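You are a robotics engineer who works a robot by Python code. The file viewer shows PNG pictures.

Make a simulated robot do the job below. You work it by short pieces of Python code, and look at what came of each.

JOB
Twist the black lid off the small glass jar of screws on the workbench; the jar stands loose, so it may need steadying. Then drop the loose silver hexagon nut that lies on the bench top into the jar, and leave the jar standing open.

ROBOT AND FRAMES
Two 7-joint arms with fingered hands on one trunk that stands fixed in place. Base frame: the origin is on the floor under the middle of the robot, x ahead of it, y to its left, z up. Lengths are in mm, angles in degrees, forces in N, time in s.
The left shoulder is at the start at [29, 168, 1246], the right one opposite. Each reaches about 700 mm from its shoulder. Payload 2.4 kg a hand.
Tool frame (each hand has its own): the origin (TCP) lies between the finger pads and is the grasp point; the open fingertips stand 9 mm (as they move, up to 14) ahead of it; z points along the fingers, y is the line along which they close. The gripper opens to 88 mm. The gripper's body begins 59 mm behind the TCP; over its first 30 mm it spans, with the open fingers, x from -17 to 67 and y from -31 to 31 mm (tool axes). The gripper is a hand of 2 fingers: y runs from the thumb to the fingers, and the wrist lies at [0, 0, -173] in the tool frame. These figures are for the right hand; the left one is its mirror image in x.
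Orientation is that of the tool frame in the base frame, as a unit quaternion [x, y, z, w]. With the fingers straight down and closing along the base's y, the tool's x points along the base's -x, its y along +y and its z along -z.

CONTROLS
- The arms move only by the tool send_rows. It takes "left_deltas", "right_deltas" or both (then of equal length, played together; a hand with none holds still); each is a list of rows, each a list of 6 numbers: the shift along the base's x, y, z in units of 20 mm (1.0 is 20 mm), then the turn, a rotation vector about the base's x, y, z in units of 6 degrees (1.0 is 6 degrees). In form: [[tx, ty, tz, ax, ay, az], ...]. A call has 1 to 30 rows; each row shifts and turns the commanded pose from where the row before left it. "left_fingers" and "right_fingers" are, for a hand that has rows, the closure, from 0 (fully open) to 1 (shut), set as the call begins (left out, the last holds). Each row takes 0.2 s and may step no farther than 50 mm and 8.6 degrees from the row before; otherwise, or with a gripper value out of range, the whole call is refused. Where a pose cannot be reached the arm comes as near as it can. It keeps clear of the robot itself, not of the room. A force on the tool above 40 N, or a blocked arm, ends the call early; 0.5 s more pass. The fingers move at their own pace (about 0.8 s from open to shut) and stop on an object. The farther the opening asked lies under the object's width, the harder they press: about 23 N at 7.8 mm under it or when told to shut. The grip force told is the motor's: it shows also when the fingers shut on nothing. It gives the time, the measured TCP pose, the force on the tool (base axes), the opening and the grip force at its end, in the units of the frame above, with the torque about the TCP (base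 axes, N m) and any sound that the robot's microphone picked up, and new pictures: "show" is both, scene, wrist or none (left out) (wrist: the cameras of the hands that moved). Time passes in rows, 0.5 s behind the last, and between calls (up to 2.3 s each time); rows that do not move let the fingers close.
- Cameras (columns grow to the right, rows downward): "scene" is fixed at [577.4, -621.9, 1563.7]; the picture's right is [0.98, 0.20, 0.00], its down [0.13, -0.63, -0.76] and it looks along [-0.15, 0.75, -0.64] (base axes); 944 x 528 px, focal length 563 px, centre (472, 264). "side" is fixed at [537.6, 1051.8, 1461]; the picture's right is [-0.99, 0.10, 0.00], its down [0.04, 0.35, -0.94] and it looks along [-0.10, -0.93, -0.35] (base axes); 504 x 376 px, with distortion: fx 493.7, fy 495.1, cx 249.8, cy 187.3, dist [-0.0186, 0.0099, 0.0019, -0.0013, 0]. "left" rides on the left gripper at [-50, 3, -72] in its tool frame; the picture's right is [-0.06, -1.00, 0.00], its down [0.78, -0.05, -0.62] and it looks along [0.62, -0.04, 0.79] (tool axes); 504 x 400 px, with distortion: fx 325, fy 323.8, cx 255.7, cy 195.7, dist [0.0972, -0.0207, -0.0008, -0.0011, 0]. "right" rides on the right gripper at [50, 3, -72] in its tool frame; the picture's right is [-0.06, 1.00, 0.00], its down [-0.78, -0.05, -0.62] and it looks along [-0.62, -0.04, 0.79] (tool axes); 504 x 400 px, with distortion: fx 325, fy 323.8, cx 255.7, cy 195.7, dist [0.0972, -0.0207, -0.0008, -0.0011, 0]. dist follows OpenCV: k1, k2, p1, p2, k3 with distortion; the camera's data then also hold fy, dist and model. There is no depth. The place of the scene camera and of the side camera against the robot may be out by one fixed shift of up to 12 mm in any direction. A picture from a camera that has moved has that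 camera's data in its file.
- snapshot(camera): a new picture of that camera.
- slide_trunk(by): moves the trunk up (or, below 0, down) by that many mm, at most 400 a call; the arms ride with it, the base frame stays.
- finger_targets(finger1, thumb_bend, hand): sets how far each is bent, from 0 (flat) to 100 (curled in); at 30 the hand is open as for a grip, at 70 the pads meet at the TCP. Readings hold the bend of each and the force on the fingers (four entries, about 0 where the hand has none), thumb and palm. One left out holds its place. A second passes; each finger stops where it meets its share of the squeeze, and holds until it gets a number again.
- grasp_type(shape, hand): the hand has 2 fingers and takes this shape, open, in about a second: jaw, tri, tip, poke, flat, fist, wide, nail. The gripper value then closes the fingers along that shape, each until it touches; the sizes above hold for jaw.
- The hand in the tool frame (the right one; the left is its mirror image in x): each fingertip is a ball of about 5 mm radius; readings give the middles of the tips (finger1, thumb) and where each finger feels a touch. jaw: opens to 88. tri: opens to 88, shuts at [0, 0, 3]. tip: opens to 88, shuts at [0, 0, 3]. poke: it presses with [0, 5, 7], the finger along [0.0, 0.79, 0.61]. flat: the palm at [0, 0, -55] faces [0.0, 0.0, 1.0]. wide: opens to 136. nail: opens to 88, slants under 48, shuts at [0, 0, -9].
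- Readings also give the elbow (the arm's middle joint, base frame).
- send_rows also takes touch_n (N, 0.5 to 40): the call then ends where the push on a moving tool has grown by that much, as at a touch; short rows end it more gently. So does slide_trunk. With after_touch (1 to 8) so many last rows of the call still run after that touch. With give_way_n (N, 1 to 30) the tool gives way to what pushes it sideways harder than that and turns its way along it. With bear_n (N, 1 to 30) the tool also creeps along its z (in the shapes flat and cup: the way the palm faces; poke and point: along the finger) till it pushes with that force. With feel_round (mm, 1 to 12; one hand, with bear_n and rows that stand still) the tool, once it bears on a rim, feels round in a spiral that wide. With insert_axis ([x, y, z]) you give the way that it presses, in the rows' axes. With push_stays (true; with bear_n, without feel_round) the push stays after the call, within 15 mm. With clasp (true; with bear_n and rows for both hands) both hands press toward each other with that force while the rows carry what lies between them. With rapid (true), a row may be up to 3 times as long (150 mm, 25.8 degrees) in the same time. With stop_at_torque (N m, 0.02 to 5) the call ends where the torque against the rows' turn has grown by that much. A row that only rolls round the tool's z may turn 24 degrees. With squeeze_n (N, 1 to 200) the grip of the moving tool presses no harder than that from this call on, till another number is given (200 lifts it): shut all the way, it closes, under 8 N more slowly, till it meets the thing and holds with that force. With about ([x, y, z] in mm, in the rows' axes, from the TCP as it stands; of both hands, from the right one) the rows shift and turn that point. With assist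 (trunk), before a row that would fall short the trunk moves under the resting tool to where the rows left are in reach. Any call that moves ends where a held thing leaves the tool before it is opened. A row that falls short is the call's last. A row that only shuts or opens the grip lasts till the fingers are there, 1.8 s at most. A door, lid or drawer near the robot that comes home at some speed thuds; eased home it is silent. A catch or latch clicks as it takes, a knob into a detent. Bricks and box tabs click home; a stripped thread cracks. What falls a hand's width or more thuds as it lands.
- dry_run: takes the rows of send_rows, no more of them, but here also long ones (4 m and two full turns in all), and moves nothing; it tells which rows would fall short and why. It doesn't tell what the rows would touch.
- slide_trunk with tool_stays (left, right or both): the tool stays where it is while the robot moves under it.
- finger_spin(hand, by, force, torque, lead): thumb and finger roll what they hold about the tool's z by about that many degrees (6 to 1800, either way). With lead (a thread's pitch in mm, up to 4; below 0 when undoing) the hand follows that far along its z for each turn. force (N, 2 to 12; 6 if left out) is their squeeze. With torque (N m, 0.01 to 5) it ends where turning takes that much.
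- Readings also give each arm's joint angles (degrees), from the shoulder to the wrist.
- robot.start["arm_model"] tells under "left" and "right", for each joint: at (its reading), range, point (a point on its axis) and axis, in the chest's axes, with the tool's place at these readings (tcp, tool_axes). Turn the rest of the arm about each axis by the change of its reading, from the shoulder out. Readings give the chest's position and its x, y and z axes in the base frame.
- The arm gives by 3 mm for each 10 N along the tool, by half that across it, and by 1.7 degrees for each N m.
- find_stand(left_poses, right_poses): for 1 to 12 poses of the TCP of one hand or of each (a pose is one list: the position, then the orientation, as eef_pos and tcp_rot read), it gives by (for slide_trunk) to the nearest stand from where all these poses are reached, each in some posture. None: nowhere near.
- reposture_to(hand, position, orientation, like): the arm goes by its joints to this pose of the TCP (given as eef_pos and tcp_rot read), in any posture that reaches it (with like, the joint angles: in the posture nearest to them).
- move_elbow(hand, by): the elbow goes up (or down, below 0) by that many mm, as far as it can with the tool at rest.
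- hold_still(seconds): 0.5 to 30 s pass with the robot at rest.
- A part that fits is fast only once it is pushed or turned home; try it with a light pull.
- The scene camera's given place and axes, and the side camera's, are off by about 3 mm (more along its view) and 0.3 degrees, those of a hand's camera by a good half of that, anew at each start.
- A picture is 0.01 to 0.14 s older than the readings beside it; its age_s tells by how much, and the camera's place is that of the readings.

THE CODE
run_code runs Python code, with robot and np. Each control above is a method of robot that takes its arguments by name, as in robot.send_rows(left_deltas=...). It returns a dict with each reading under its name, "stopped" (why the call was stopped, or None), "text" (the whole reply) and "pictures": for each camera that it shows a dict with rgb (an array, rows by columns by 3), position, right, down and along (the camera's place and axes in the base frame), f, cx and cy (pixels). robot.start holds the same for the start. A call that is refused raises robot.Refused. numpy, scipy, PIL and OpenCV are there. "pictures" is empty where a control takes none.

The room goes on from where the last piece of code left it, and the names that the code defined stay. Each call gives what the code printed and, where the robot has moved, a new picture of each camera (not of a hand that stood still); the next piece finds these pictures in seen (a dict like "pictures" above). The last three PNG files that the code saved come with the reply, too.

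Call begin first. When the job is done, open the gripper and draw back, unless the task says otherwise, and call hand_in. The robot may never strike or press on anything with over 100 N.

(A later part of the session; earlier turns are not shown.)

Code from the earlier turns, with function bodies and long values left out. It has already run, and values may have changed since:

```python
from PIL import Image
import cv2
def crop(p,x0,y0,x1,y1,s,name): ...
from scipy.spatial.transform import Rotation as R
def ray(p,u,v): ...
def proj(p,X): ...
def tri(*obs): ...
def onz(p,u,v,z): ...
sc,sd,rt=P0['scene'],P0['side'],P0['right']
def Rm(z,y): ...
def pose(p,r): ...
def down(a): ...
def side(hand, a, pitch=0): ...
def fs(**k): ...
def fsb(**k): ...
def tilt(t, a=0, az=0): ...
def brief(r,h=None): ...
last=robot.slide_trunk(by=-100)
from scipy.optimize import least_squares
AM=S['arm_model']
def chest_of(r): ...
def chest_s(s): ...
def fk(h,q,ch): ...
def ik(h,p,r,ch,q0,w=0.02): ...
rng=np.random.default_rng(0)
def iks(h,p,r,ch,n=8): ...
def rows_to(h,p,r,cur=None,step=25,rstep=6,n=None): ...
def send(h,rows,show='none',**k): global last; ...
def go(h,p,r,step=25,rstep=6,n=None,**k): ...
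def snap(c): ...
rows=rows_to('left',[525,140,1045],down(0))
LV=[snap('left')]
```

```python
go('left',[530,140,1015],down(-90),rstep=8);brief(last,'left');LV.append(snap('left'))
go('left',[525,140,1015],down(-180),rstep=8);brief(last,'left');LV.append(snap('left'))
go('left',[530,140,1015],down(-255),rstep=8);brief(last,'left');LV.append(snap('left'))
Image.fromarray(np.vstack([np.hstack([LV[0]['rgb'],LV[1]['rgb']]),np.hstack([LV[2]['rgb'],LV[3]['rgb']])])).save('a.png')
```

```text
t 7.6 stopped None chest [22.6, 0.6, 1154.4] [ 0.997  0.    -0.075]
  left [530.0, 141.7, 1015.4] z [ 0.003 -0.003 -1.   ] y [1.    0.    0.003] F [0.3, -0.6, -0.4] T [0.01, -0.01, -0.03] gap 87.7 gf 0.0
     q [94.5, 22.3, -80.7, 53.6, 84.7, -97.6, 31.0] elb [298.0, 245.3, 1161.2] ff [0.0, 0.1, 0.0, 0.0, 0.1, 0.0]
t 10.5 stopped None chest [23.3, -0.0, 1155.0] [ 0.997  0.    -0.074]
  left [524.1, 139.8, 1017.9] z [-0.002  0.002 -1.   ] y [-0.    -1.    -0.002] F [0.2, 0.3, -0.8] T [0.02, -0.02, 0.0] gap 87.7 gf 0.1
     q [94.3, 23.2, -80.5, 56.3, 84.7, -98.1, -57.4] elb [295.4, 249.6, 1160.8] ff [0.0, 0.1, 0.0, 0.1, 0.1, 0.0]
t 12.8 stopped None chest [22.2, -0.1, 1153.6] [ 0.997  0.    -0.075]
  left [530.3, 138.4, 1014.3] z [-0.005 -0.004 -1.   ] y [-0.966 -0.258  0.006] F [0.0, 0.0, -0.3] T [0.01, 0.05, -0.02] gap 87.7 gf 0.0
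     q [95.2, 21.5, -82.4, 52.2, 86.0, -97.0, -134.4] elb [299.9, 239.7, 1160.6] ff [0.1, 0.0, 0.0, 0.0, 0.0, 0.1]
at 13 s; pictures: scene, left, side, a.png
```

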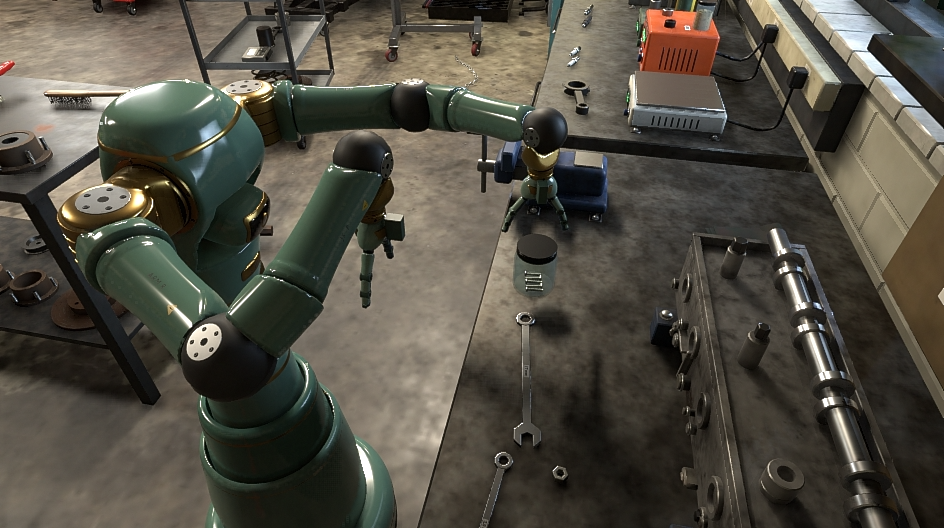

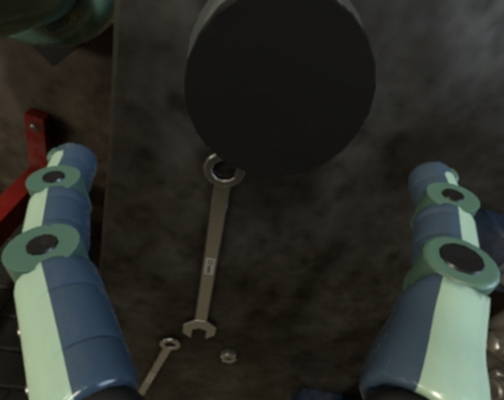

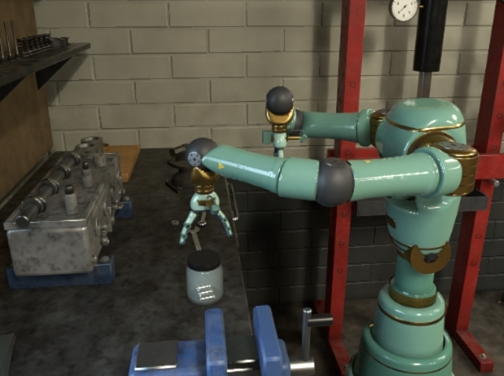

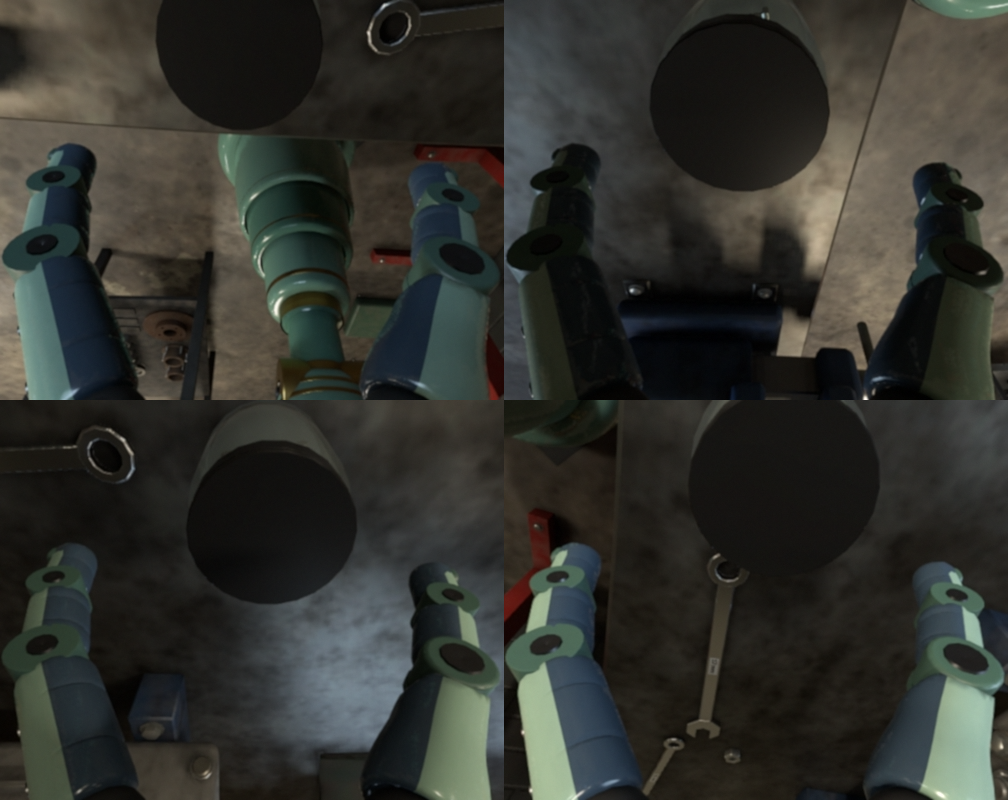

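```python
pts=[[(156,40),(175,98),(240,129),(305,100),(323,42)],
     [(650-504,103),(675-504,163),(740-504,191),(805-504,165),(829-504,108),(740-504,24)],
     [(187,527-400),(210,579-400),(272,604-400),(335,577-400),(357,523-400),(272,448-400)],
     [(689-504,482-400),(708-504,540-400),(790-504,574-400),(858-504,535-400),(879-504,475-400)]]
def circ(x,n=100):
    t=np.linspace(0,2*np.pi,n);return np.stack([x[0]+x[3]*np.cos(t),x[1]+x[3]*np.sin(t),x[2]+0*t],1)
def fitc(views,pts,x0):
    def f(x):
        o=[]
        for p,ps in zip(views,pts):
            for u,v in ps:
                oo,d=ray(p,u,v);X=oo+d*(x[2]-oo[2])/d[2];o.append(np.hypot(X[0]-x[0],X[1]-x[1])-x[3])
        return o
    s=least_squares(f,x0);return s.x,s.fun
x,res=fitc(LV,pts,[538,140,967,35]);print(x.round(1),res.round(1))
def over(p,curves,s=2,gain=1.8):
    im=cv2.resize(np.clip(255*(p['rgb']/255.)**(1/gain),0,255).astype(np.uint8),None,fx=s,fy=s,interpolation=cv2.INTER_CUBIC)
    for c in curves:
        for u,v in proj(p,c): cv2.circle(im,(int((u+.5)*s),int((v+.5)*s)),1,(255,0,0),-1)
    return im
o=[over(p,[circ(x,60)])[:500] for p in LV]
Image.fromarray(np.vstack([np.hstack(o[:2]),np.hstack(o[2:])])).save('a.png')
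print('ring',tri((LV[0],393,27),(LV[2],106,54),(LV[3],223,169)))
print('nut',tri((LV[3],228,356),(rt,550/3,100+357/3)))
```

```text
[536.4 145.5 971.2  33.7] [-0.1  1.1 -0.3  1.4  1.  -0.3 -0.2 -0.4 -0.7  0.1 -0.6 -0.4 -1.   0.2
  0.4  0.1  0.1 -0.6 -0.4  0.2  0.2  0. ]
ring (array([533.9,  52.5, 885.9]), [0.4, 0.7, 0.5])
nut (array([ 614.1, -218.1,  886.1]), [0.7, 0.7])
at 13 s; pictures: none, as the robot has not moved
```

View /workdir/runs/start0/a.png

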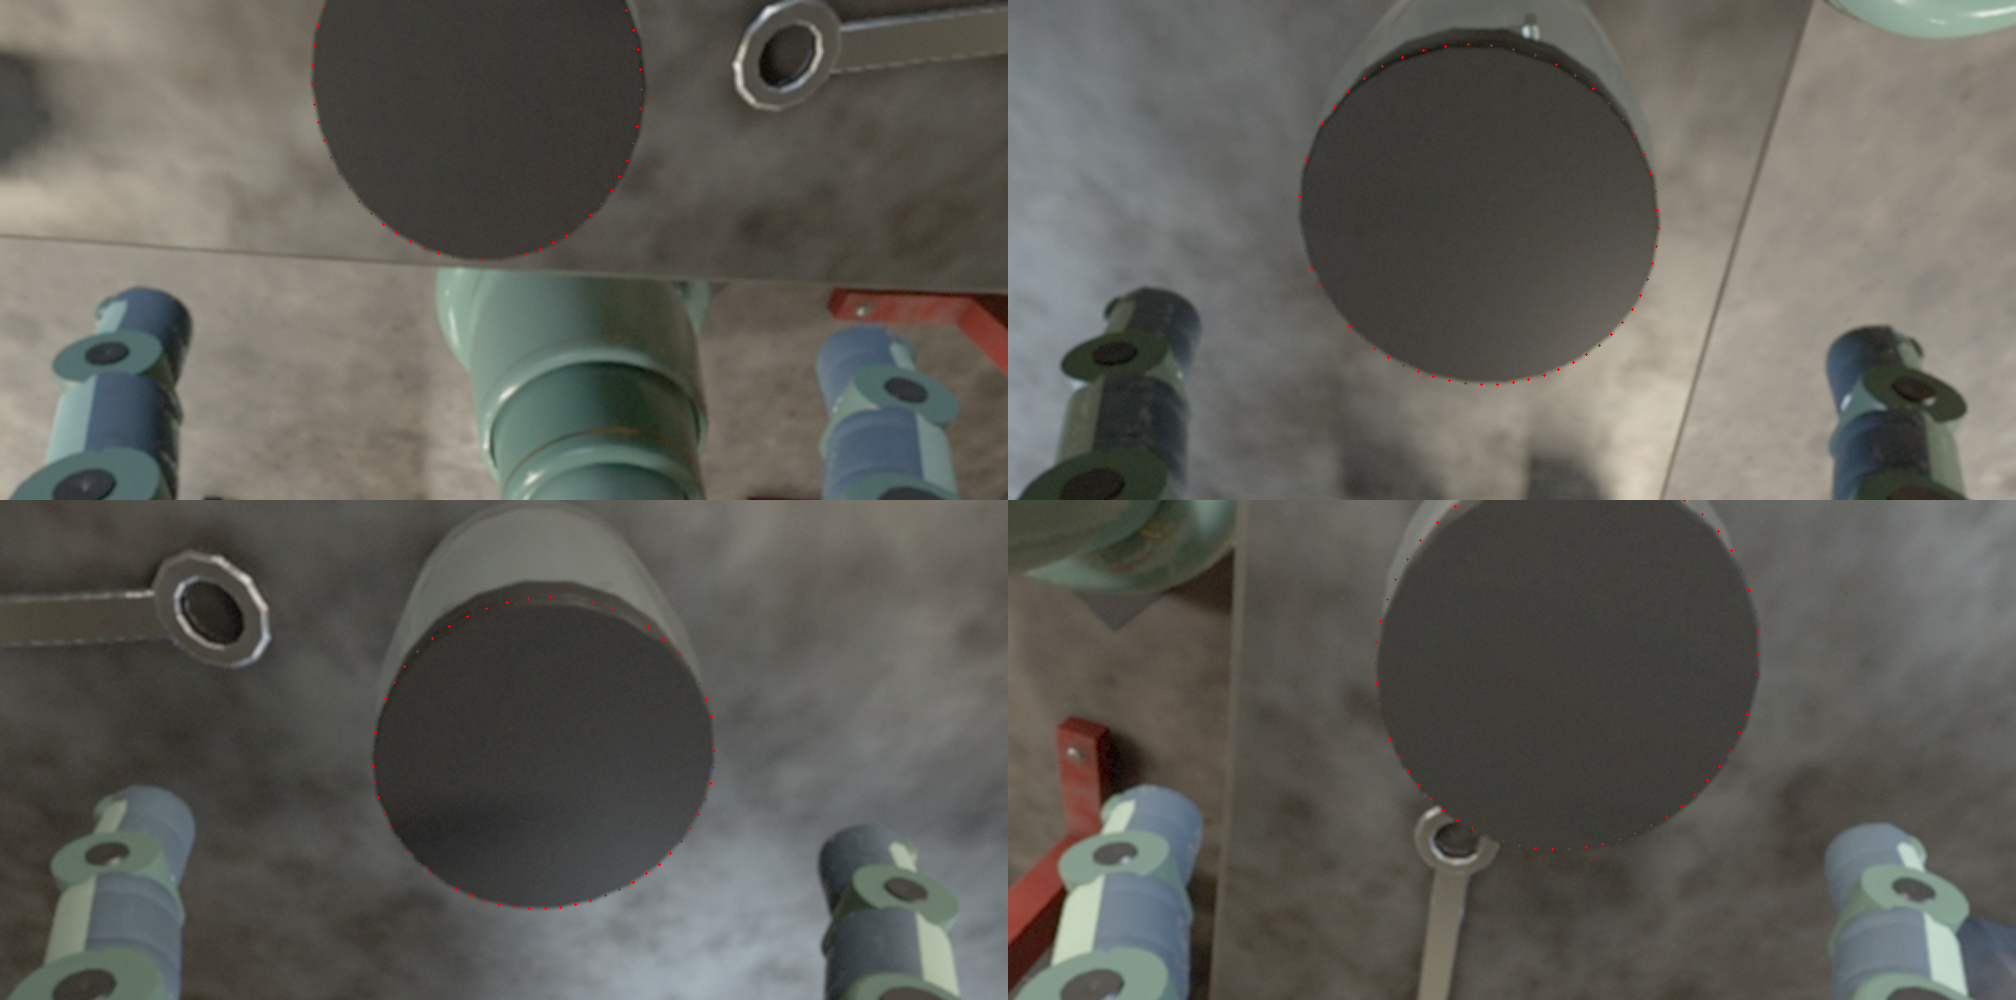

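```python
JAR=np.array([536.4,145.5]);ch=chest_of(last)
AZ=25;dirv=np.array([np.cos(np.radians(AZ)),np.sin(np.radians(AZ)),0])
G=np.r_[JAR,928]
qg,e=ik('right',G,side('right',AZ),ch,np.array([65,10,-85,65,100,30,40.]));print(qg,e,fk('right',qg,ch)[2].round(0).tolist())
qp,e=ik('right',G-90*dirv,side('right',AZ),ch,qg);print(qp,e,fk('right',qp,ch)[2].round(0).tolist())
W=np.array([430,10,990.])
qw,e=ik('right',W,side('right',AZ+10),ch,qp);print(qw,e,fk('right',qw,ch)[2].round(0).tolist())
q0=np.array(last['right_joint angles'])
for t in np.linspace(0,1,11):
    P,M,pp=fk('right',q0+(qw-q0)*t,ch);print(P.round(0),M[:,2].round(2),pp[5].round(0))
rows=rows_to('right',W,side('right',AZ+10),rstep=8);print(len(rows))
print(robot.dry_run(right_deltas=rows)['text'])
```

```text
[ 57.   -1.  -83.5  61.9 130.5  40.7  17.3] 0.0 [[38.0, -104.0, 1153.0], [38.0, -168.0, 1153.0], [103.0, -167.0, 1104.0], [255.0, -136.0, 992.0], [308.0, -78.0, 961.0], [379.0, 72.0, 928.0], [429.0, 95.0, 928.0]]
[ 50.4  13.6 -86.5  92.7 133.8  54.8   6. ] 0.0 [[38.0, -104.0, 1153.0], [38.0, -168.0, 1153.0], [95.0, -187.0, 1098.0], [234.0, -205.0, 968.0], [268.0, -132.0, 942.0], [298.0, 34.0, 928.0], [348.0, 57.0, 928.0]]
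[ 57.5  41.7 -85.8 119.8 142.   43.5   5.8] 0.0 [[38.0, -104.0, 1153.0], [38.0, -168.0, 1153.0], [87.0, -222.0, 1116.0], [216.0, -328.0, 1023.0], [254.0, -255.0, 1002.0], [289.0, -90.0, 990.0], [334.0, -58.0, 990.0]]
[ 341.  -96. 1074.] [ 0. -0. -1.] [ 341.  -95. 1247.]
[ 329.  -51. 1053.] [-0.1   0.25 -0.96] [ 346.  -93. 1220.]
[ 316.   -8. 1045.] [-0.18  0.48 -0.86] [ 348.  -91. 1193.]
[ 307.   28. 1046.] [-0.24  0.68 -0.7 ] [ 348.  -89. 1166.]
[ 307.   57. 1054.] [-0.23  0.84 -0.49] [ 346.  -88. 1139.]
[ 316.   76. 1063.] [-0.15  0.95 -0.29] [ 342.  -88. 1113.]
[ 335.   85. 1069.] [-0.01  0.99 -0.1 ] [ 336.  -87. 1086.]
[ 361.   83. 1066.] [0.19 0.98 0.03] [ 327.  -87. 1061.]
[ 389.   69. 1053.] [0.42 0.9  0.1 ] [ 316.  -88. 1036.]
[ 414.   44. 1026.] [0.64 0.76 0.08] [ 303.  -88. 1012.]
[430.  10. 990.] [ 0.82  0.57 -0.  ] [289. -90. 990.]
20
every row is in reach
right fingertips at the last pose, as now bent (base frame): [[459.0, -29.0, 991.0], [402.0, 52.0, 991.0]]
at 13 s; pictures: scene, side
```

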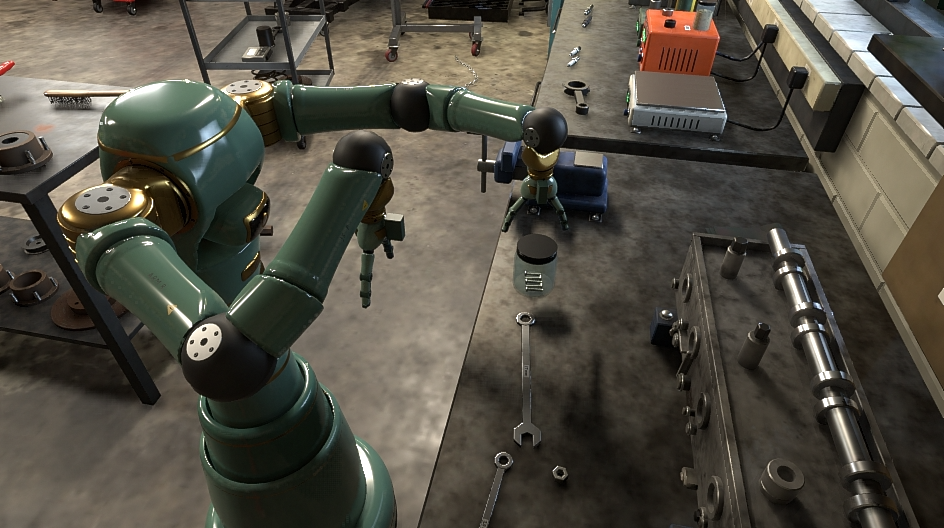

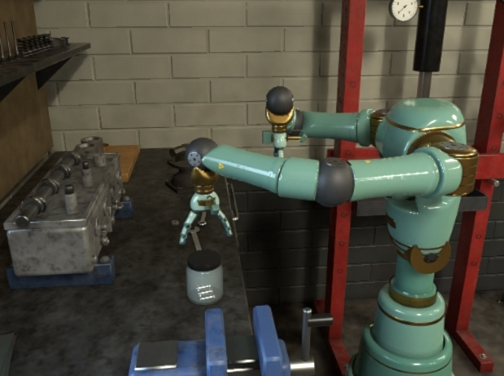

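```python
last=robot.reposture_to(hand='right',position=[430,10,990],orientation=[float(a) for a in side('right',AZ+10).as_quat()],like=[57.5,41.7,-85.8,119.8,135,43.5,10])
brief(last)
```

```text
t 16.8 stopped None chest [22.9, 0.5, 1154.4] [ 0.997  0.    -0.074]
  left [530.0, 138.8, 1013.9] z [-0.004 -0.002 -1.   ] y [-0.965 -0.261  0.004] F [-0.3, -0.6, -0.7] T [-0.02, -0.01, 0.0] gap 87.7 gf 0.1
     q [95.1, 21.6, -82.4, 52.4, 86.0, -96.9, -134.2] elb [299.1, 240.6, 1161.5] ff [0.0, 0.0, 0.0, 0.0, 0.1, 0.1]
  right [430.6, 11.3, 989.9] z [0.819 0.574 0.001] y [ 0.574 -0.819  0.   ] F [0.0, 0.0, 0.1] T [-0.01, 0.01, -0.01] gap 88.1 gf 0.1
     q [66.0, 41.7, -96.0, 120.6, 139.7, 48.5, 13.3] elb [230.2, -329.7, 1049.4] ff [0.1, 0.0, 0.0, 0.0, 0.1, 0.0]
at 17 s; pictures: scene, right, side
```

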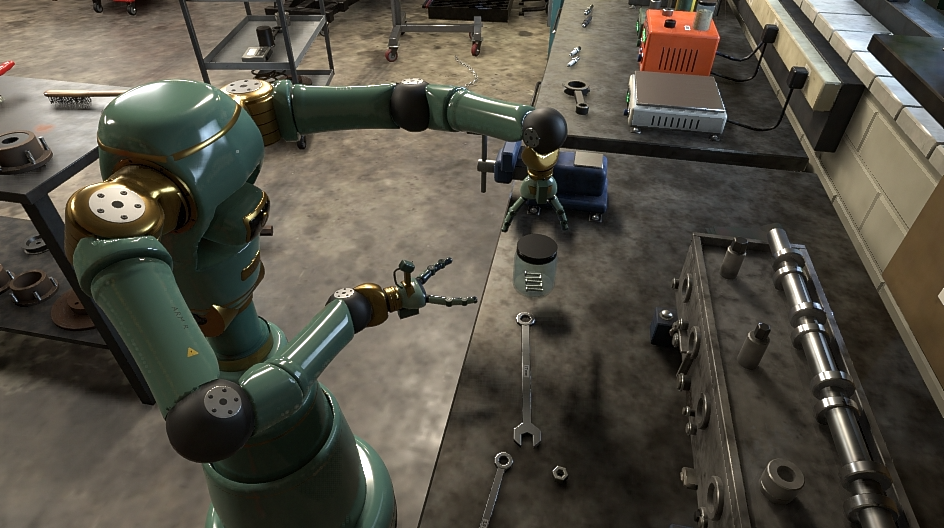

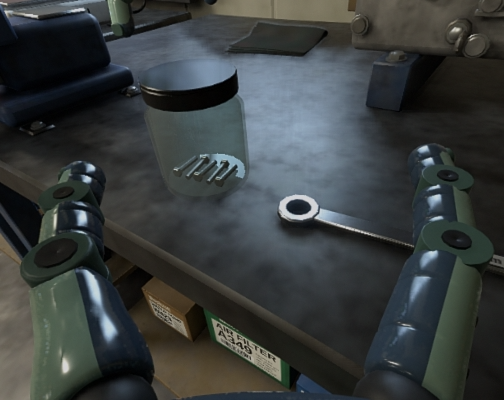

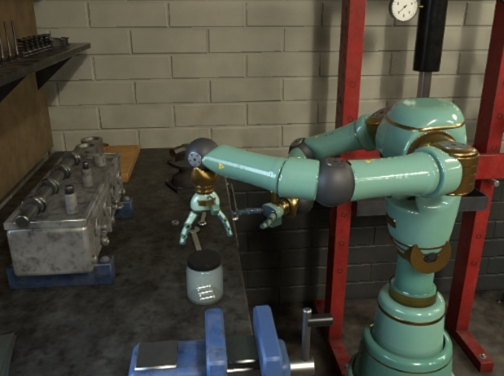

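```python
RV=[seen['right']]
go('right',np.r_[JAR,935]-95*dirv,side('right',AZ),step=15);brief(last,'right')
RV.append(snap('right'))
cs=[circ([*JAR,971,33.7],50),circ([*JAR,957,33.7],50),circ([*JAR,945,37],50),circ([*JAR,882,37],50)]
Image.fromarray(np.hstack([over(p,cs,s=3)[:900,250:1250] for p in RV])).save('a2.png')
```

```text
t 18.9 stopped None chest [21.8, -1.5, 1145.7] [ 0.997  0.    -0.078]
  right [449.4, 105.9, 934.0] z [ 0.908  0.42  -0.005] y [ 0.42  -0.908 -0.004] F [-0.7, -0.1, -0.3] T [-0.02, 0.0, -0.01] gap 88.1 gf 0.0
     q [59.2, 15.1, -95.5, 98.4, 139.7, 63.2, 9.4] elb [255.2, -208.8, 992.2] ff [0.0, 0.0, 0.0, 0.0, 0.0, 0.0]
at 19 s; pictures: scene, right, side, a2.png
```

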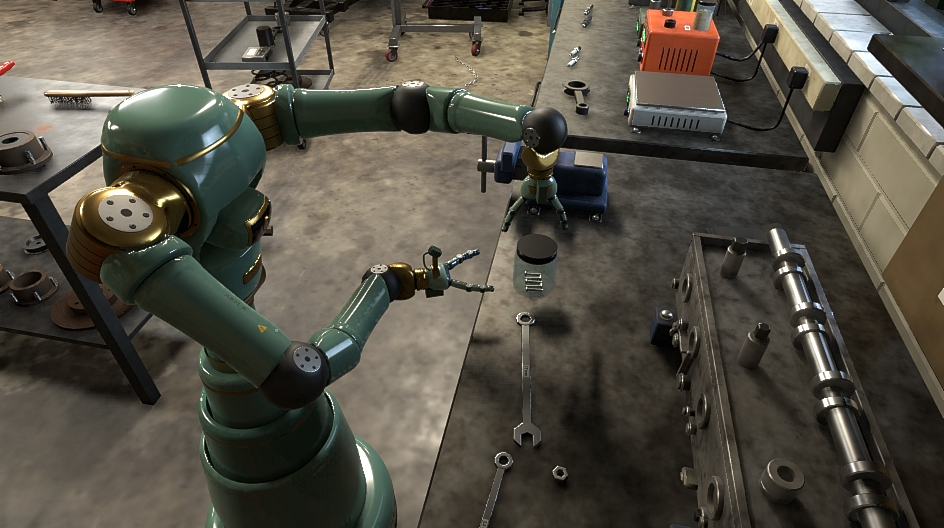

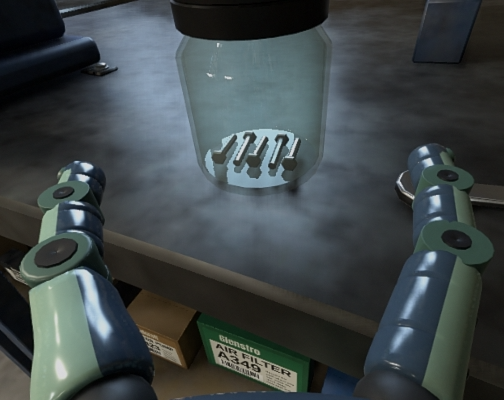

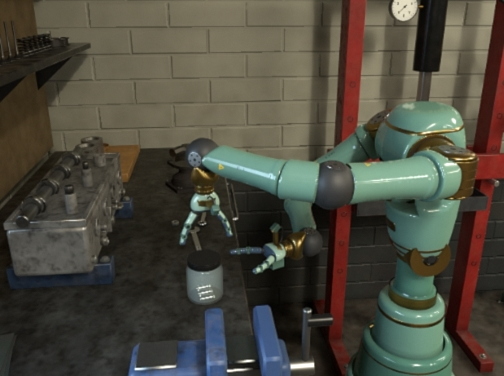

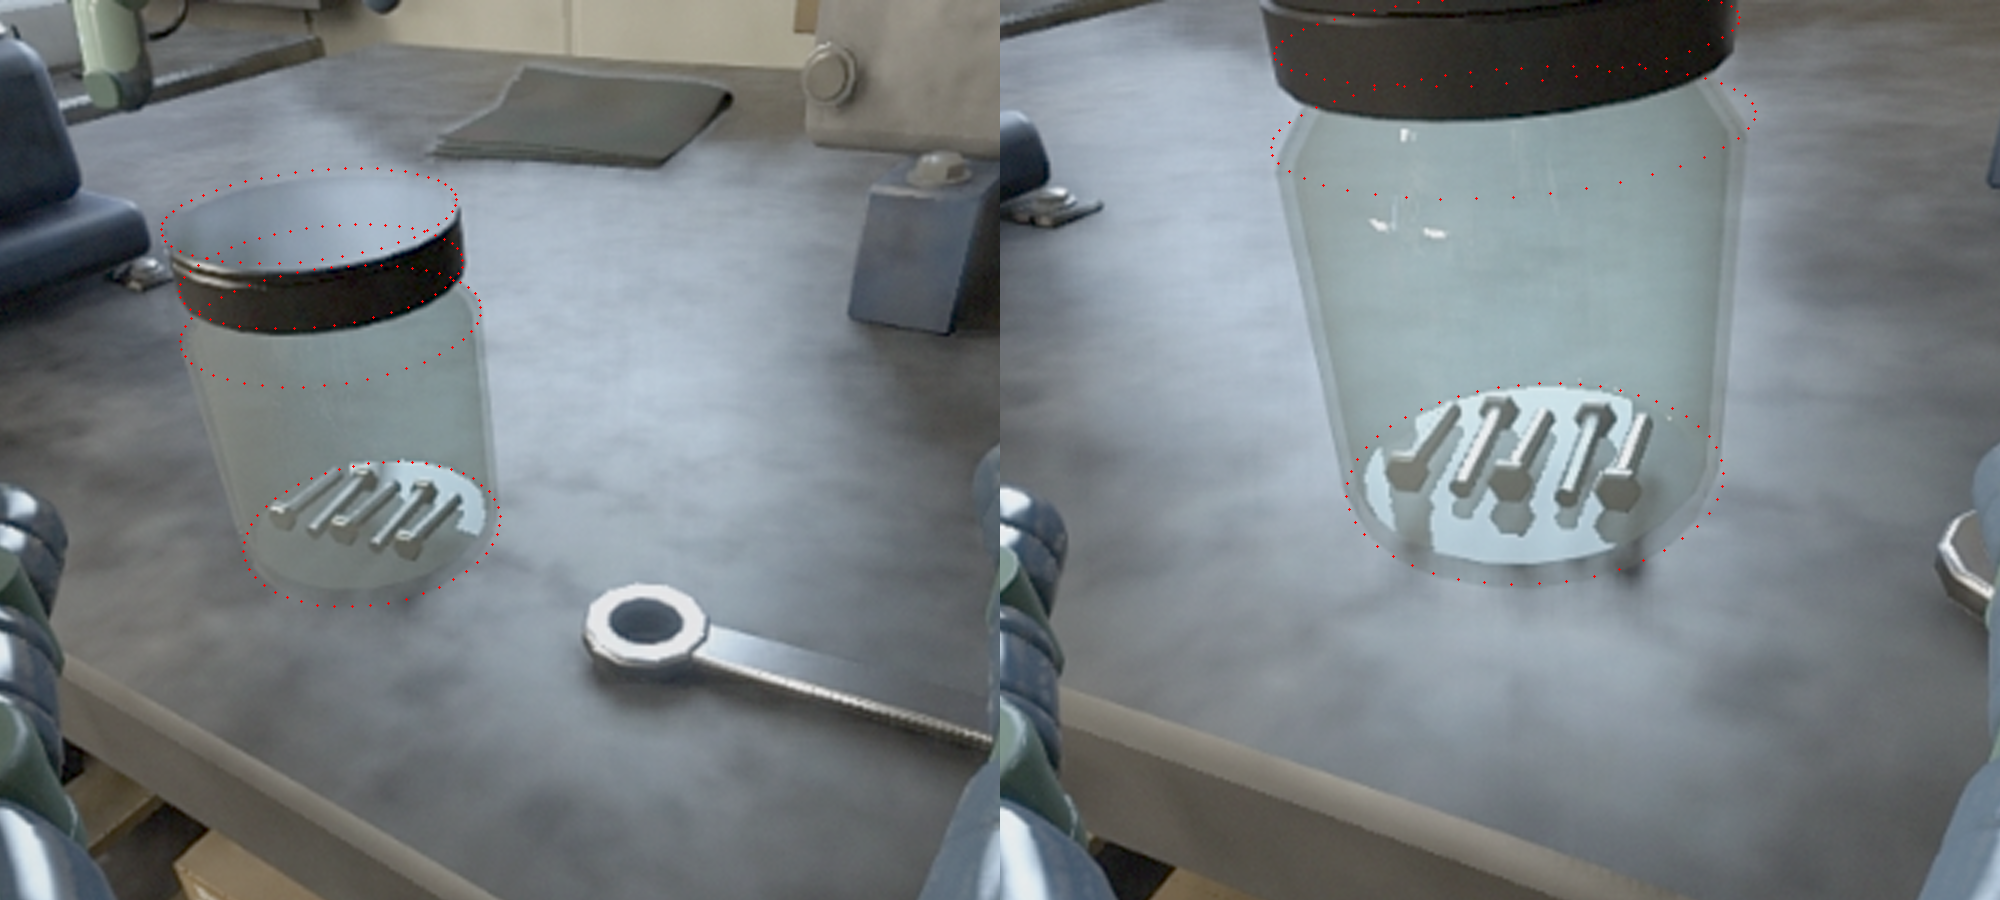

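```python
p=seen['scene'];h='left'
P=np.array(last[h+'_eef_pos']);M=R.from_quat(last[h+'_tcp_rot']).as_matrix()
def rect(p,P,M,name=None):
    ys=np.linspace(-80,80,800);zs=np.linspace(-100,30,650)
    Y,Z=np.meshgrid(ys,zs);X=P+Y.reshape(-1,1)*M[:,1]+Z.reshape(-1,1)*M[:,2]
    uv=proj(p,X).reshape(650,800,2).astype(np.float32)
    im=cv2.remap(np.clip(255*(p['rgb']/255.)**(1/1.6),0,255).astype(np.uint8),uv[...,0],uv[...,1],cv2.INTER_CUBIC)
    for y in range(-80,81,20): cv2.line(im,(int((y+80)*5),0),(int((y+80)*5),650),(255,255,0),1)
    for z in range(-100,31,20): cv2.line(im,(0,int((z+100)*5)),(800,int((z+100)*5)),(255,255,0),1)
    return im
off=np.array([1.5,-5.5,-3.5])
Image.fromarray(np.hstack([rect(seen['scene'],P+off,M),rect(seen['side'],P+off,M)])).save('f.png')
```

```text
at 19 s; pictures: f.png
```

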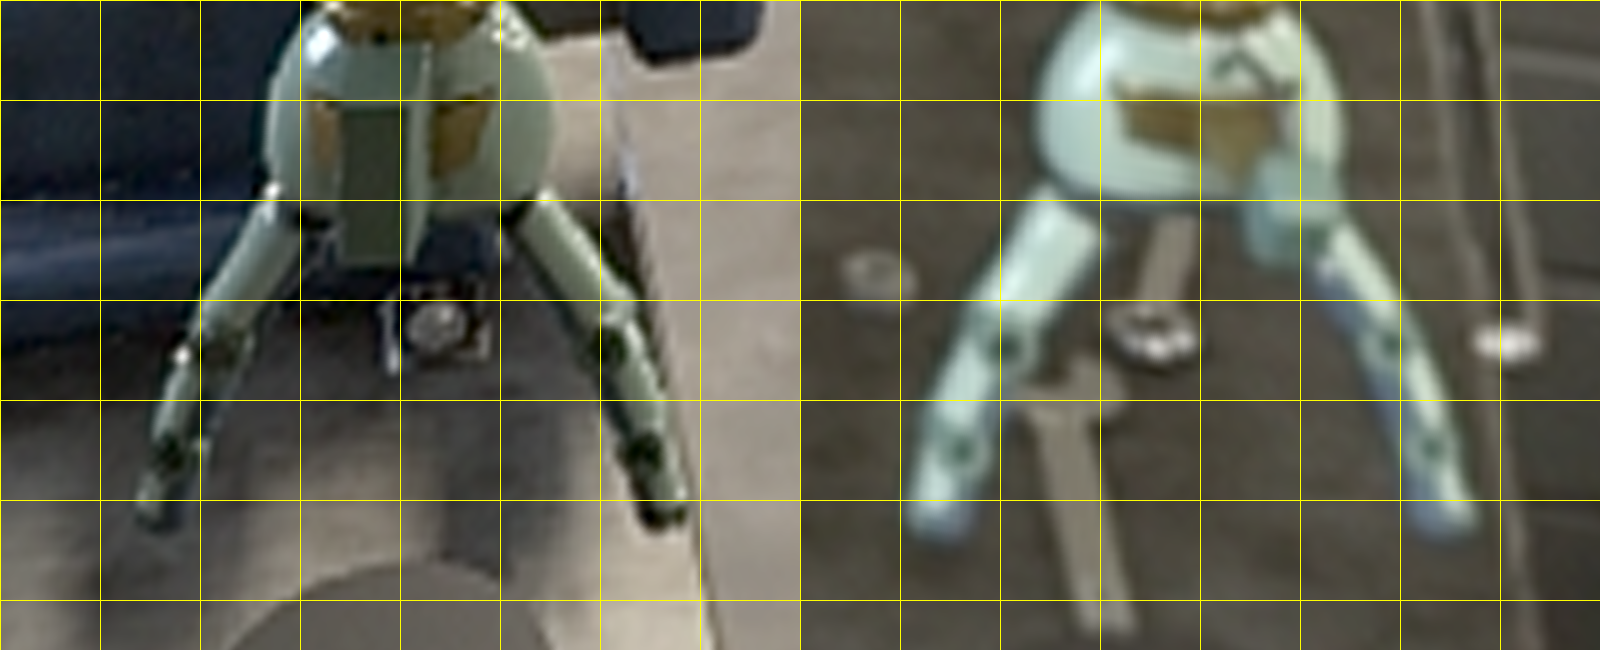

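```python
go('right',np.r_[JAR,925]-55*dirv,side('right',AZ),step=10,touch_n=5);brief(last,'right')
go('right',np.r_[JAR,925]+1*dirv,side('right',AZ),step=5,touch_n=4);brief(last,'right')
```

```text
t 21.1 stopped None chest [21.9, -1.5, 1145.7] [ 0.997  0.    -0.078]
  right [486.4, 121.7, 925.8] z [0.907 0.421 0.004] y [ 0.421 -0.907 -0.   ] F [0.6, 0.1, -1.2] T [0.02, 0.02, -0.03] gap 88.1 gf 0.2
     q [59.9, 9.7, -93.7, 85.0, 138.2, 55.9, 13.9] elb [262.9, -183.1, 991.2] ff [0.0, 0.0, 0.0, 0.0, 0.0, 0.1]
t 24.5 stopped None chest [22.0, -1.3, 1145.6] [ 0.997  0.    -0.078]
  right [536.5, 144.2, 924.3] z [0.905 0.426 0.002] y [ 0.426 -0.905  0.005] F [0.0, -0.5, -0.5] T [-0.03, 0.02, -0.01] gap 88.1 gf 0.1
     q [62.9, 0.5, -92.6, 65.2, 136.7, 46.0, 20.9] elb [266.2, -143.2, 1007.0] ff [0.0, 0.0, 0.0, 0.1, 0.0, 0.1]
at 25 s; pictures: scene, right, side
```

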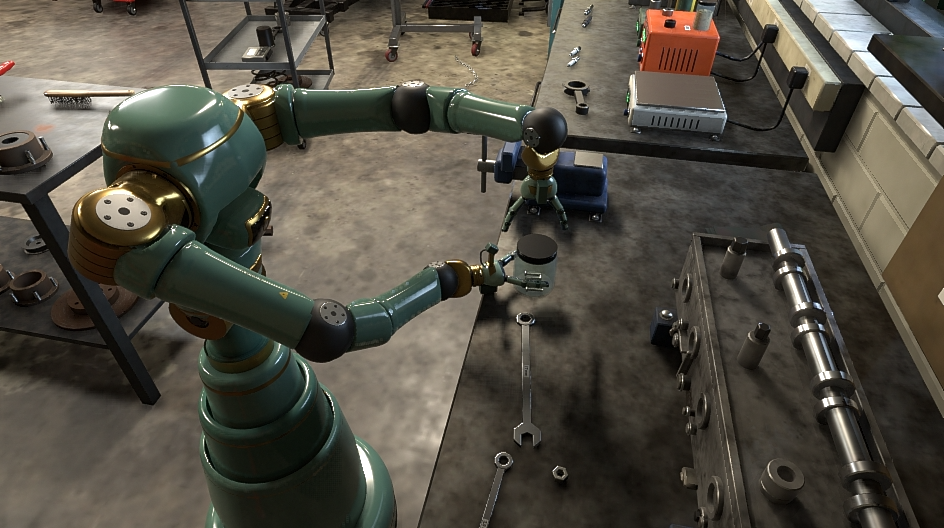

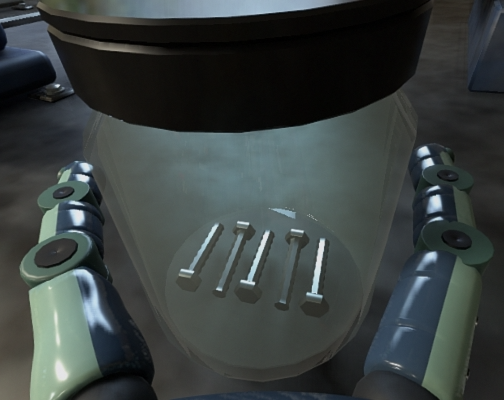

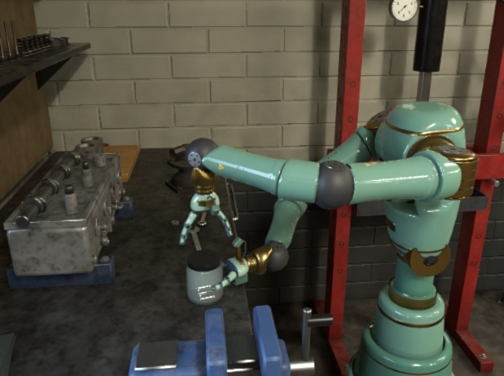

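```python
Z=[0]*6
send('right',[[0.02,0.07,0,0,0,0],Z]);brief(last,'right')
send('right',[Z]*6,right_fingers=1.0,squeeze_n=6);brief(last,'right')
send('right',[Z]*4,right_fingers=1.0,squeeze_n=200);print(last['text'])
```

```text
t 25.0 stopped None chest [22.0, -1.2, 1145.6] [ 0.997  0.    -0.078]
  right [538.1, 145.2, 923.7] z [ 0.905  0.425 -0.001] y [ 0.425 -0.905  0.003] F [0.5, 0.1, 0.1] T [-0.02, -0.01, -0.01] gap 88.1 gf 0.0
     q [62.9, 0.2, -92.6, 64.5, 136.5, 45.7, 21.2] elb [266.4, -143.5, 1003.8] ff [0.1, 0.0, 0.0, 0.0, 0.1, 0.0]
t 27.2 stopped None chest [22.0, -1.2, 1145.6] [ 0.997  0.    -0.078]
  right [538.0, 145.5, 923.9] z [ 0.905  0.425 -0.001] y [ 0.425 -0.905  0.003] F [-0.7, 0.1, 0.3] T [-0.04, -0.01, 0.0] gap 71.5 gf 6.0
     q [62.9, 0.2, -92.6, 64.5, 136.5, 45.7, 21.2] elb [266.4, -143.5, 1003.8] ff [5.9, 0.0, 0.0, 0.0, 6.0, 0.0]
t: 28.1
left_eef_pos: [530.2, 138.8, 1015.2]
left_tcp_rot: [0.794, -0.608, -0.001, 0.003]
left_ft_force: [0.0, 0.3, -0.5]
left_mean force: [-0.13, -0.17, -0.3]
left_torque: [0.01, 0.0, -0.01]
left_finger_gap: 87.7
left_gripper_force: 0.1
left_shape: jaw
left_bend: [30.0, 30.0]
left_finger forces: [0.0, 0.1, 0.0, 0.0, 0.1, 0.0]
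left_fingertips: [[-0.1, 49.0, 2.4], [-0.7, -50.7, 3.0]]
left_joint angles: [96.1, 21.7, -82.0, 52.6, 86.1, -97.9, -134.0]
left_elbow: [299.3, 241.1, 1156.6]
right_eef_pos: [538.1, 145.5, 923.9]
right_tcp_rot: [0.69, 0.155, 0.69, -0.153]
right_ft_force: [0.7, -0.3, 0.1]
right_mean force: [0.07, 0.24, 0.08]
right_torque: [0.02, 0.01, -0.01]
right_finger_gap: 67.0
right_gripper_force: 22.9
right_shape: jaw
right_bend: [39.0, 41.0]
right_finger forces: [24.1, 0.0, 0.0, 0.1, 24.5, 0.1]
right_fingertips: [[0.5, 39.0, 3.6], [0.1, -37.8, 3.1]]
right_touch: [[0.8, 37.2, 3.8], [0.8, -36.1, 2.9]]
right_joint angles: [62.9, 0.2, -92.5, 64.5, 136.5, 45.7, 21.2]
right_elbow: [266.4, -143.5, 1003.8]
right joints allow a turn about the tool's z of: [190.0, -220.0]
trunk travel left (down, up): [-375.0, 475.0]
chest position: [22.0, -1.2, 1145.6]
chest axes: [[0.9969, 0.0, -0.0785], [0.0, 1.0, -0.0006], [0.0785, 0.0006, 0.9969]]
at 28 s; pictures: scene, right, side
```

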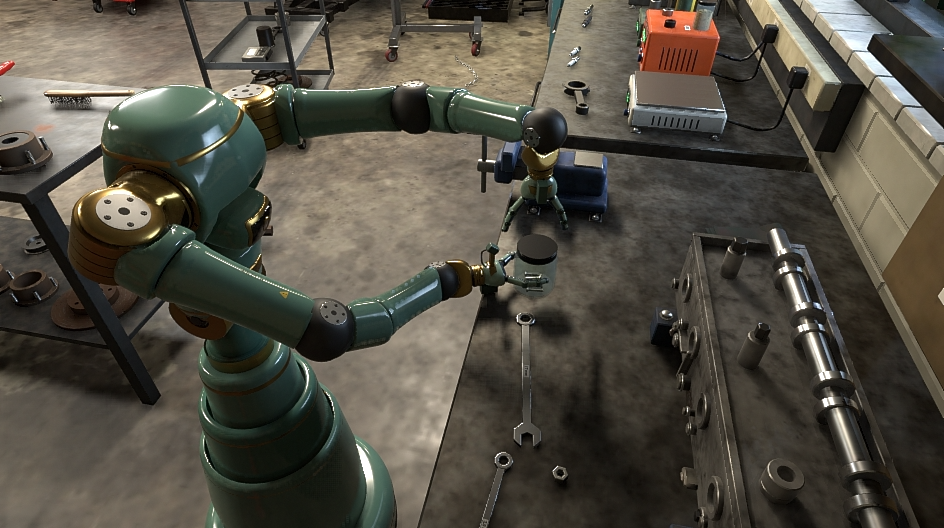

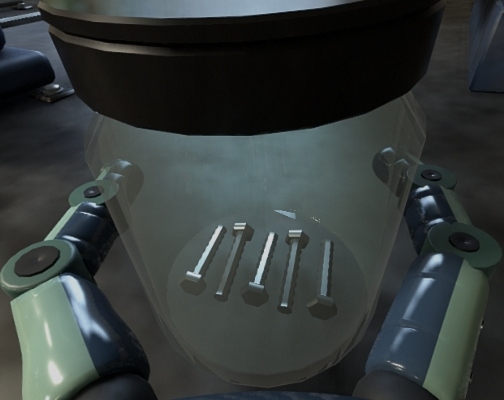

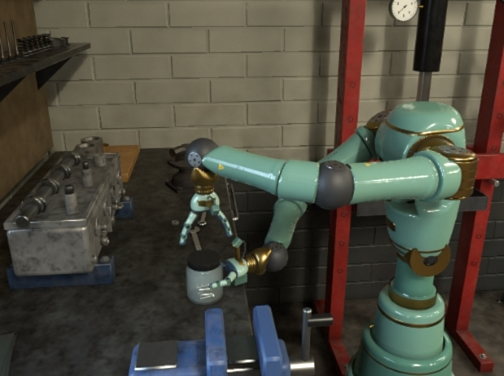

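```python
go('left',[*JAR,1000],down(-280),step=5,rstep=6);brief(last)
p=snap('left')
Image.fromarray(over(p,[circ([*JAR,971,33.7],60)],s=2)).save('g.png')
```

```text
t 29.6 stopped None chest [22.0, -1.2, 1145.6] [ 0.997 -0.    -0.078]
  left [535.9, 146.5, 999.4] z [ 0.004 -0.002 -1.   ] y [-0.985  0.173 -0.004] F [-0.8, 0.1, 0.7] T [0.02, 0.01, -0.02] gap 87.7 gf 0.1
     q [94.4, 21.4, -81.7, 50.5, 84.7, -96.1, -161.2] elb [303.4, 241.6, 1149.9] ff [0.0, 0.1, 0.0, 0.1, 0.0, 0.0]
  right [538.1, 145.4, 923.9] z [0.905 0.426 0.   ] y [ 0.426 -0.905  0.004] F [0.3, 0.5, 0.6] T [-0.03, 0.05, 0.02] gap 66.9 gf 22.4
     q [62.9, 0.2, -92.5, 64.5, 136.5, 45.7, 21.2] elb [266.4, -143.5, 1003.8] ff [24.1, 0.1, 0.1, 0.0, 24.4, 0.0]
at 30 s; pictures: scene, left, side, g.png
```

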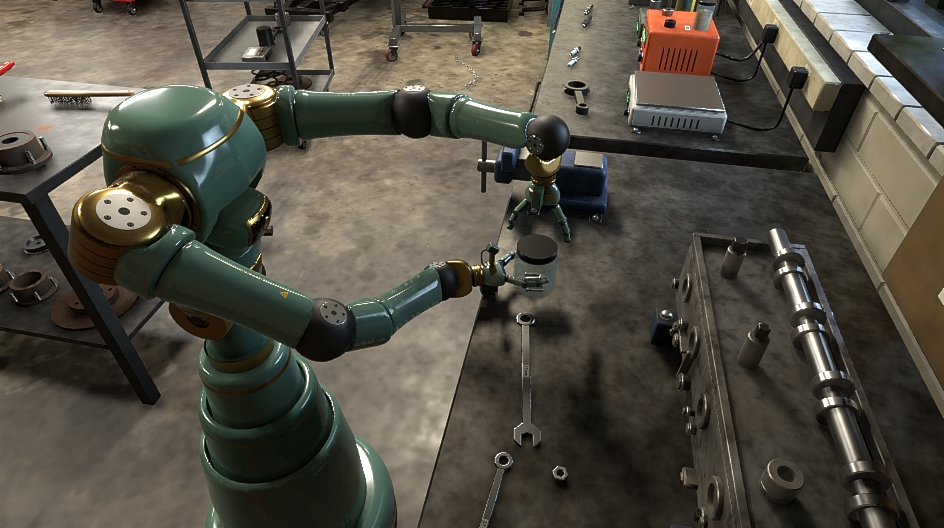

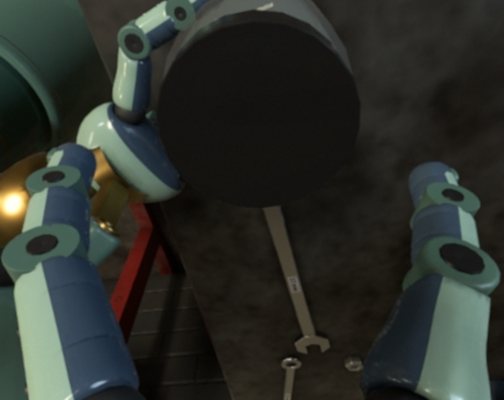

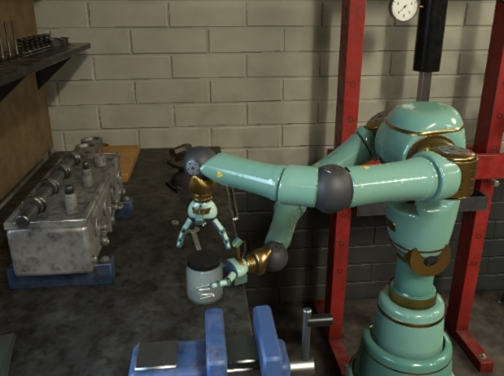

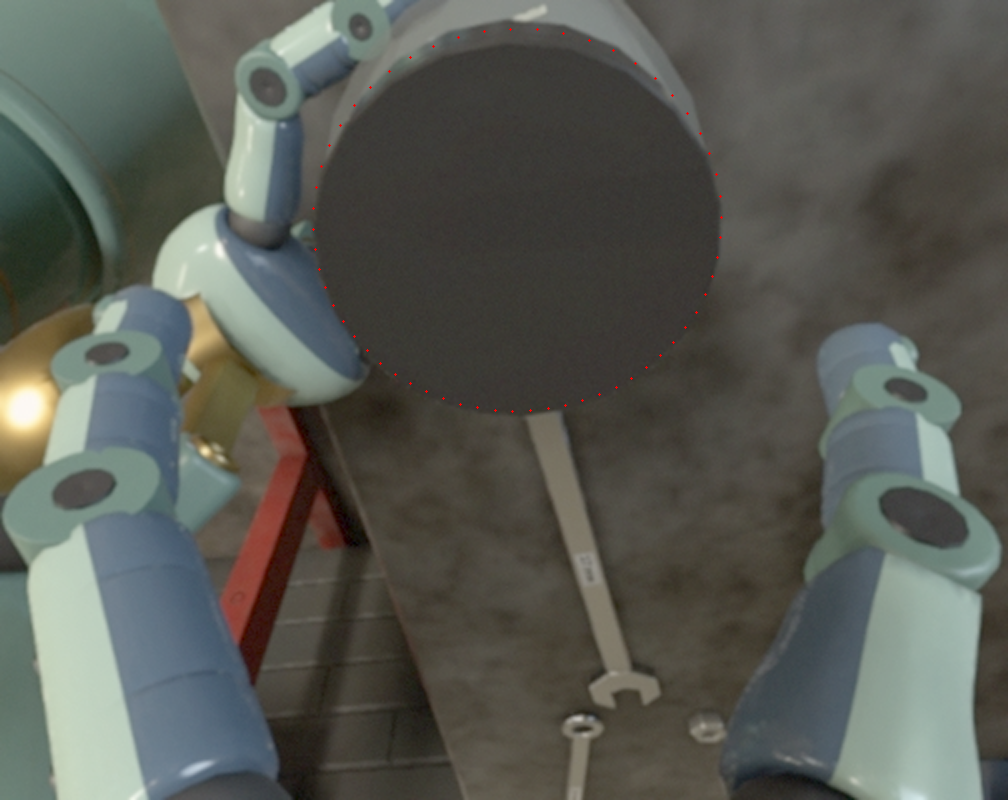

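```python
LID=np.array([536.2,144.8])
go('left',[*LID,965],down(-280),step=4,touch_n=4);brief(last,'left')
if not last['stopped']:
    send('left',[Z]*6,left_fingers=1.0,squeeze_n=6);brief(last);print(last.get('left_touch'),last['left_fingertips'])
```

```text
t 31.7 stopped None chest [22.0, -1.2, 1145.6] [ 0.997  0.    -0.078]
  left [535.8, 145.0, 965.4] z [ 0.004 -0.002 -1.   ] y [-0.985  0.172 -0.004] F [0.2, 0.4, 0.6] T [0.04, -0.02, 0.0] gap 87.7 gf 0.0
     q [90.4, 21.7, -82.0, 51.2, 83.0, -92.4, -160.7] elb [299.7, 243.0, 1130.8] ff [0.1, 0.1, 0.1, 0.1, 0.1, 0.1]
t 34.5 stopped None chest [22.1, -1.3, 1145.6] [ 0.997  0.    -0.079]
  left [535.8, 144.9, 965.3] z [ 0.004 -0.002 -1.   ] y [-0.985  0.172 -0.004] F [-0.6, 0.1, 0.1] T [-0.02, 0.01, 0.0] gap 62.4 gf 5.8
     q [90.4, 21.6, -82.0, 51.2, 83.0, -92.4, -160.7] elb [299.7, 243.0, 1130.8] ff [5.6, 0.0, 0.1, 0.1, 5.7, 0.1]
  right [538.1, 145.3, 923.9] z [ 0.905  0.426 -0.001] y [ 0.426 -0.905  0.004] F [0.4, -1.3, 0.6] T [0.02, 0.01, 0.02] gap 66.4 gf 22.9
     q [62.9, 0.2, -92.5, 64.6, 136.5, 45.7, 21.2] elb [266.4, -143.5, 1003.8] ff [23.8, 0.0, 0.1, 0.0, 23.4, 0.0]
[[0.2, 32.7, 4.4], [-0.1, -34.6, 1.5]] [[-0.1, 35.9, 3.8], [-0.4, -38.7, 2.9]]
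at 35 s; pictures: scene, left, side
```

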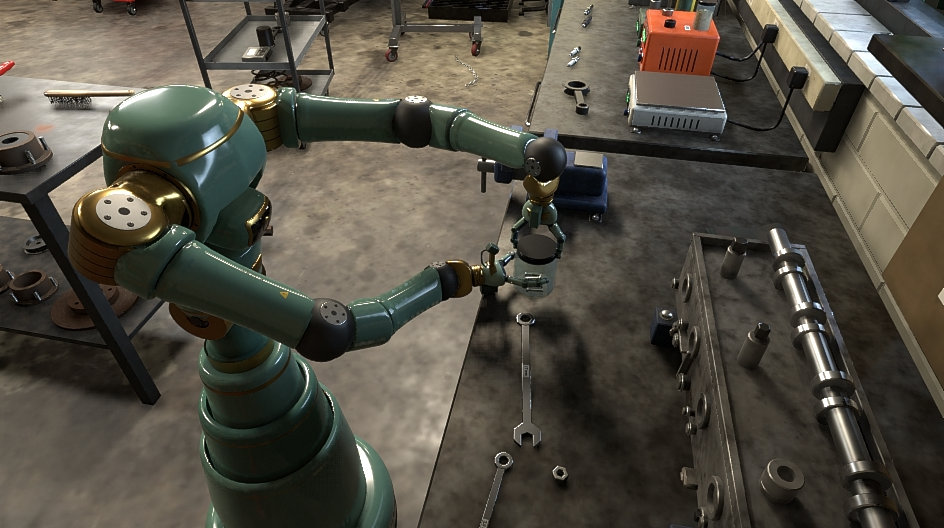

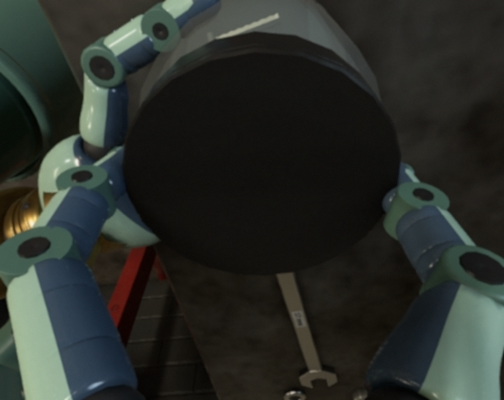

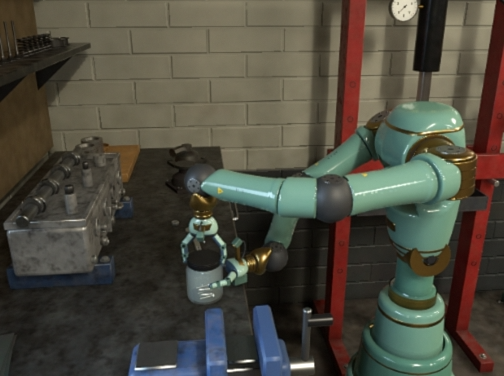

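```python
send('left',[Z]*4,left_fingers=1.0,squeeze_n=200);brief(last,'left');print(last.get('left_touch'))
r0=snap('right')
def st(r):
    M=R.from_quat(r['left_tcp_rot']).as_matrix()
    print('az %.1f'%np.degrees(np.arctan2(M[1,1],M[0,1])),r['left_eef_pos'],'FL',r['left_ft_force'],'TL',r['left_torque'],'gap',r['left_finger_gap'],'| R',r['right_eef_pos'],'FR',r['right_ft_force'],'TR',r['right_torque'],r['right_finger_gap'],r['left_joint angles'][6],[l for l in r['text'].split('\n') if 'sound' in l or 'heard' in l])
for i in range(4):
    send('left',[[0,0,0,0,0,0.42]]*2);st(last)
    if last['stopped']: break
r1=snap('right')
Image.fromarray(np.hstack([over(r0,[]),over(r1,[])])).save('h.png')
```

```text
t 35.4 stopped None chest [22.1, -1.3, 1145.6] [ 0.997 -0.    -0.078]
  left [535.9, 144.9, 965.4] z [ 0.001 -0.002 -1.   ] y [-0.985  0.172 -0.002] F [1.2, -0.2, -0.9] T [0.02, 0.05, 0.04] gap 58.1 gf 22.9
     q [90.4, 21.6, -82.0, 51.1, 83.0, -92.5, -160.8] elb [299.7, 243.0, 1130.8] ff [24.1, 0.0, 0.0, 0.0, 24.8, 0.0]
[[0.0, 32.8, 3.8], [0.3, -34.9, -0.3]]
az 174.5 [537.1, 144.3, 964.0] FL [-0.1, 0.7, -0.1] TL [0.04, 0.01, -0.46] gap 57.8 | R [538.1, 145.4, 923.8] FR [0.9, -1.0, -0.1] TR [-0.01, 0.0, 0.41] 65.9 -157.1 []
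az 179.0 [536.8, 144.4, 964.1] FL [-0.2, 0.9, -1.0] TL [0.02, 0.04, -0.44] gap 57.3 | R [538.0, 145.6, 923.9] FR [0.4, 0.4, -0.8] TR [-0.04, 0.0, 0.46] 66.0 -152.2 []
az -175.7 [535.6, 144.7, 964.6] FL [0.3, 0.1, -0.6] TL [0.04, 0.04, -0.44] gap 57.4 | R [537.9, 145.6, 924.0] FR [-0.3, 1.2, 0.4] TR [0.0, -0.02, 0.39] 65.9 -146.9 []
az -170.2 [535.6, 144.7, 964.6] FL [1.0, -0.9, 1.7] TL [-0.02, 0.05, -0.24] gap 57.4 | R [537.8, 145.5, 923.9] FR [0.6, 0.4, -1.0] TR [-0.03, -0.01, 0.31] 65.9 -141.4 []
at 38 s; pictures: scene, left, side
```

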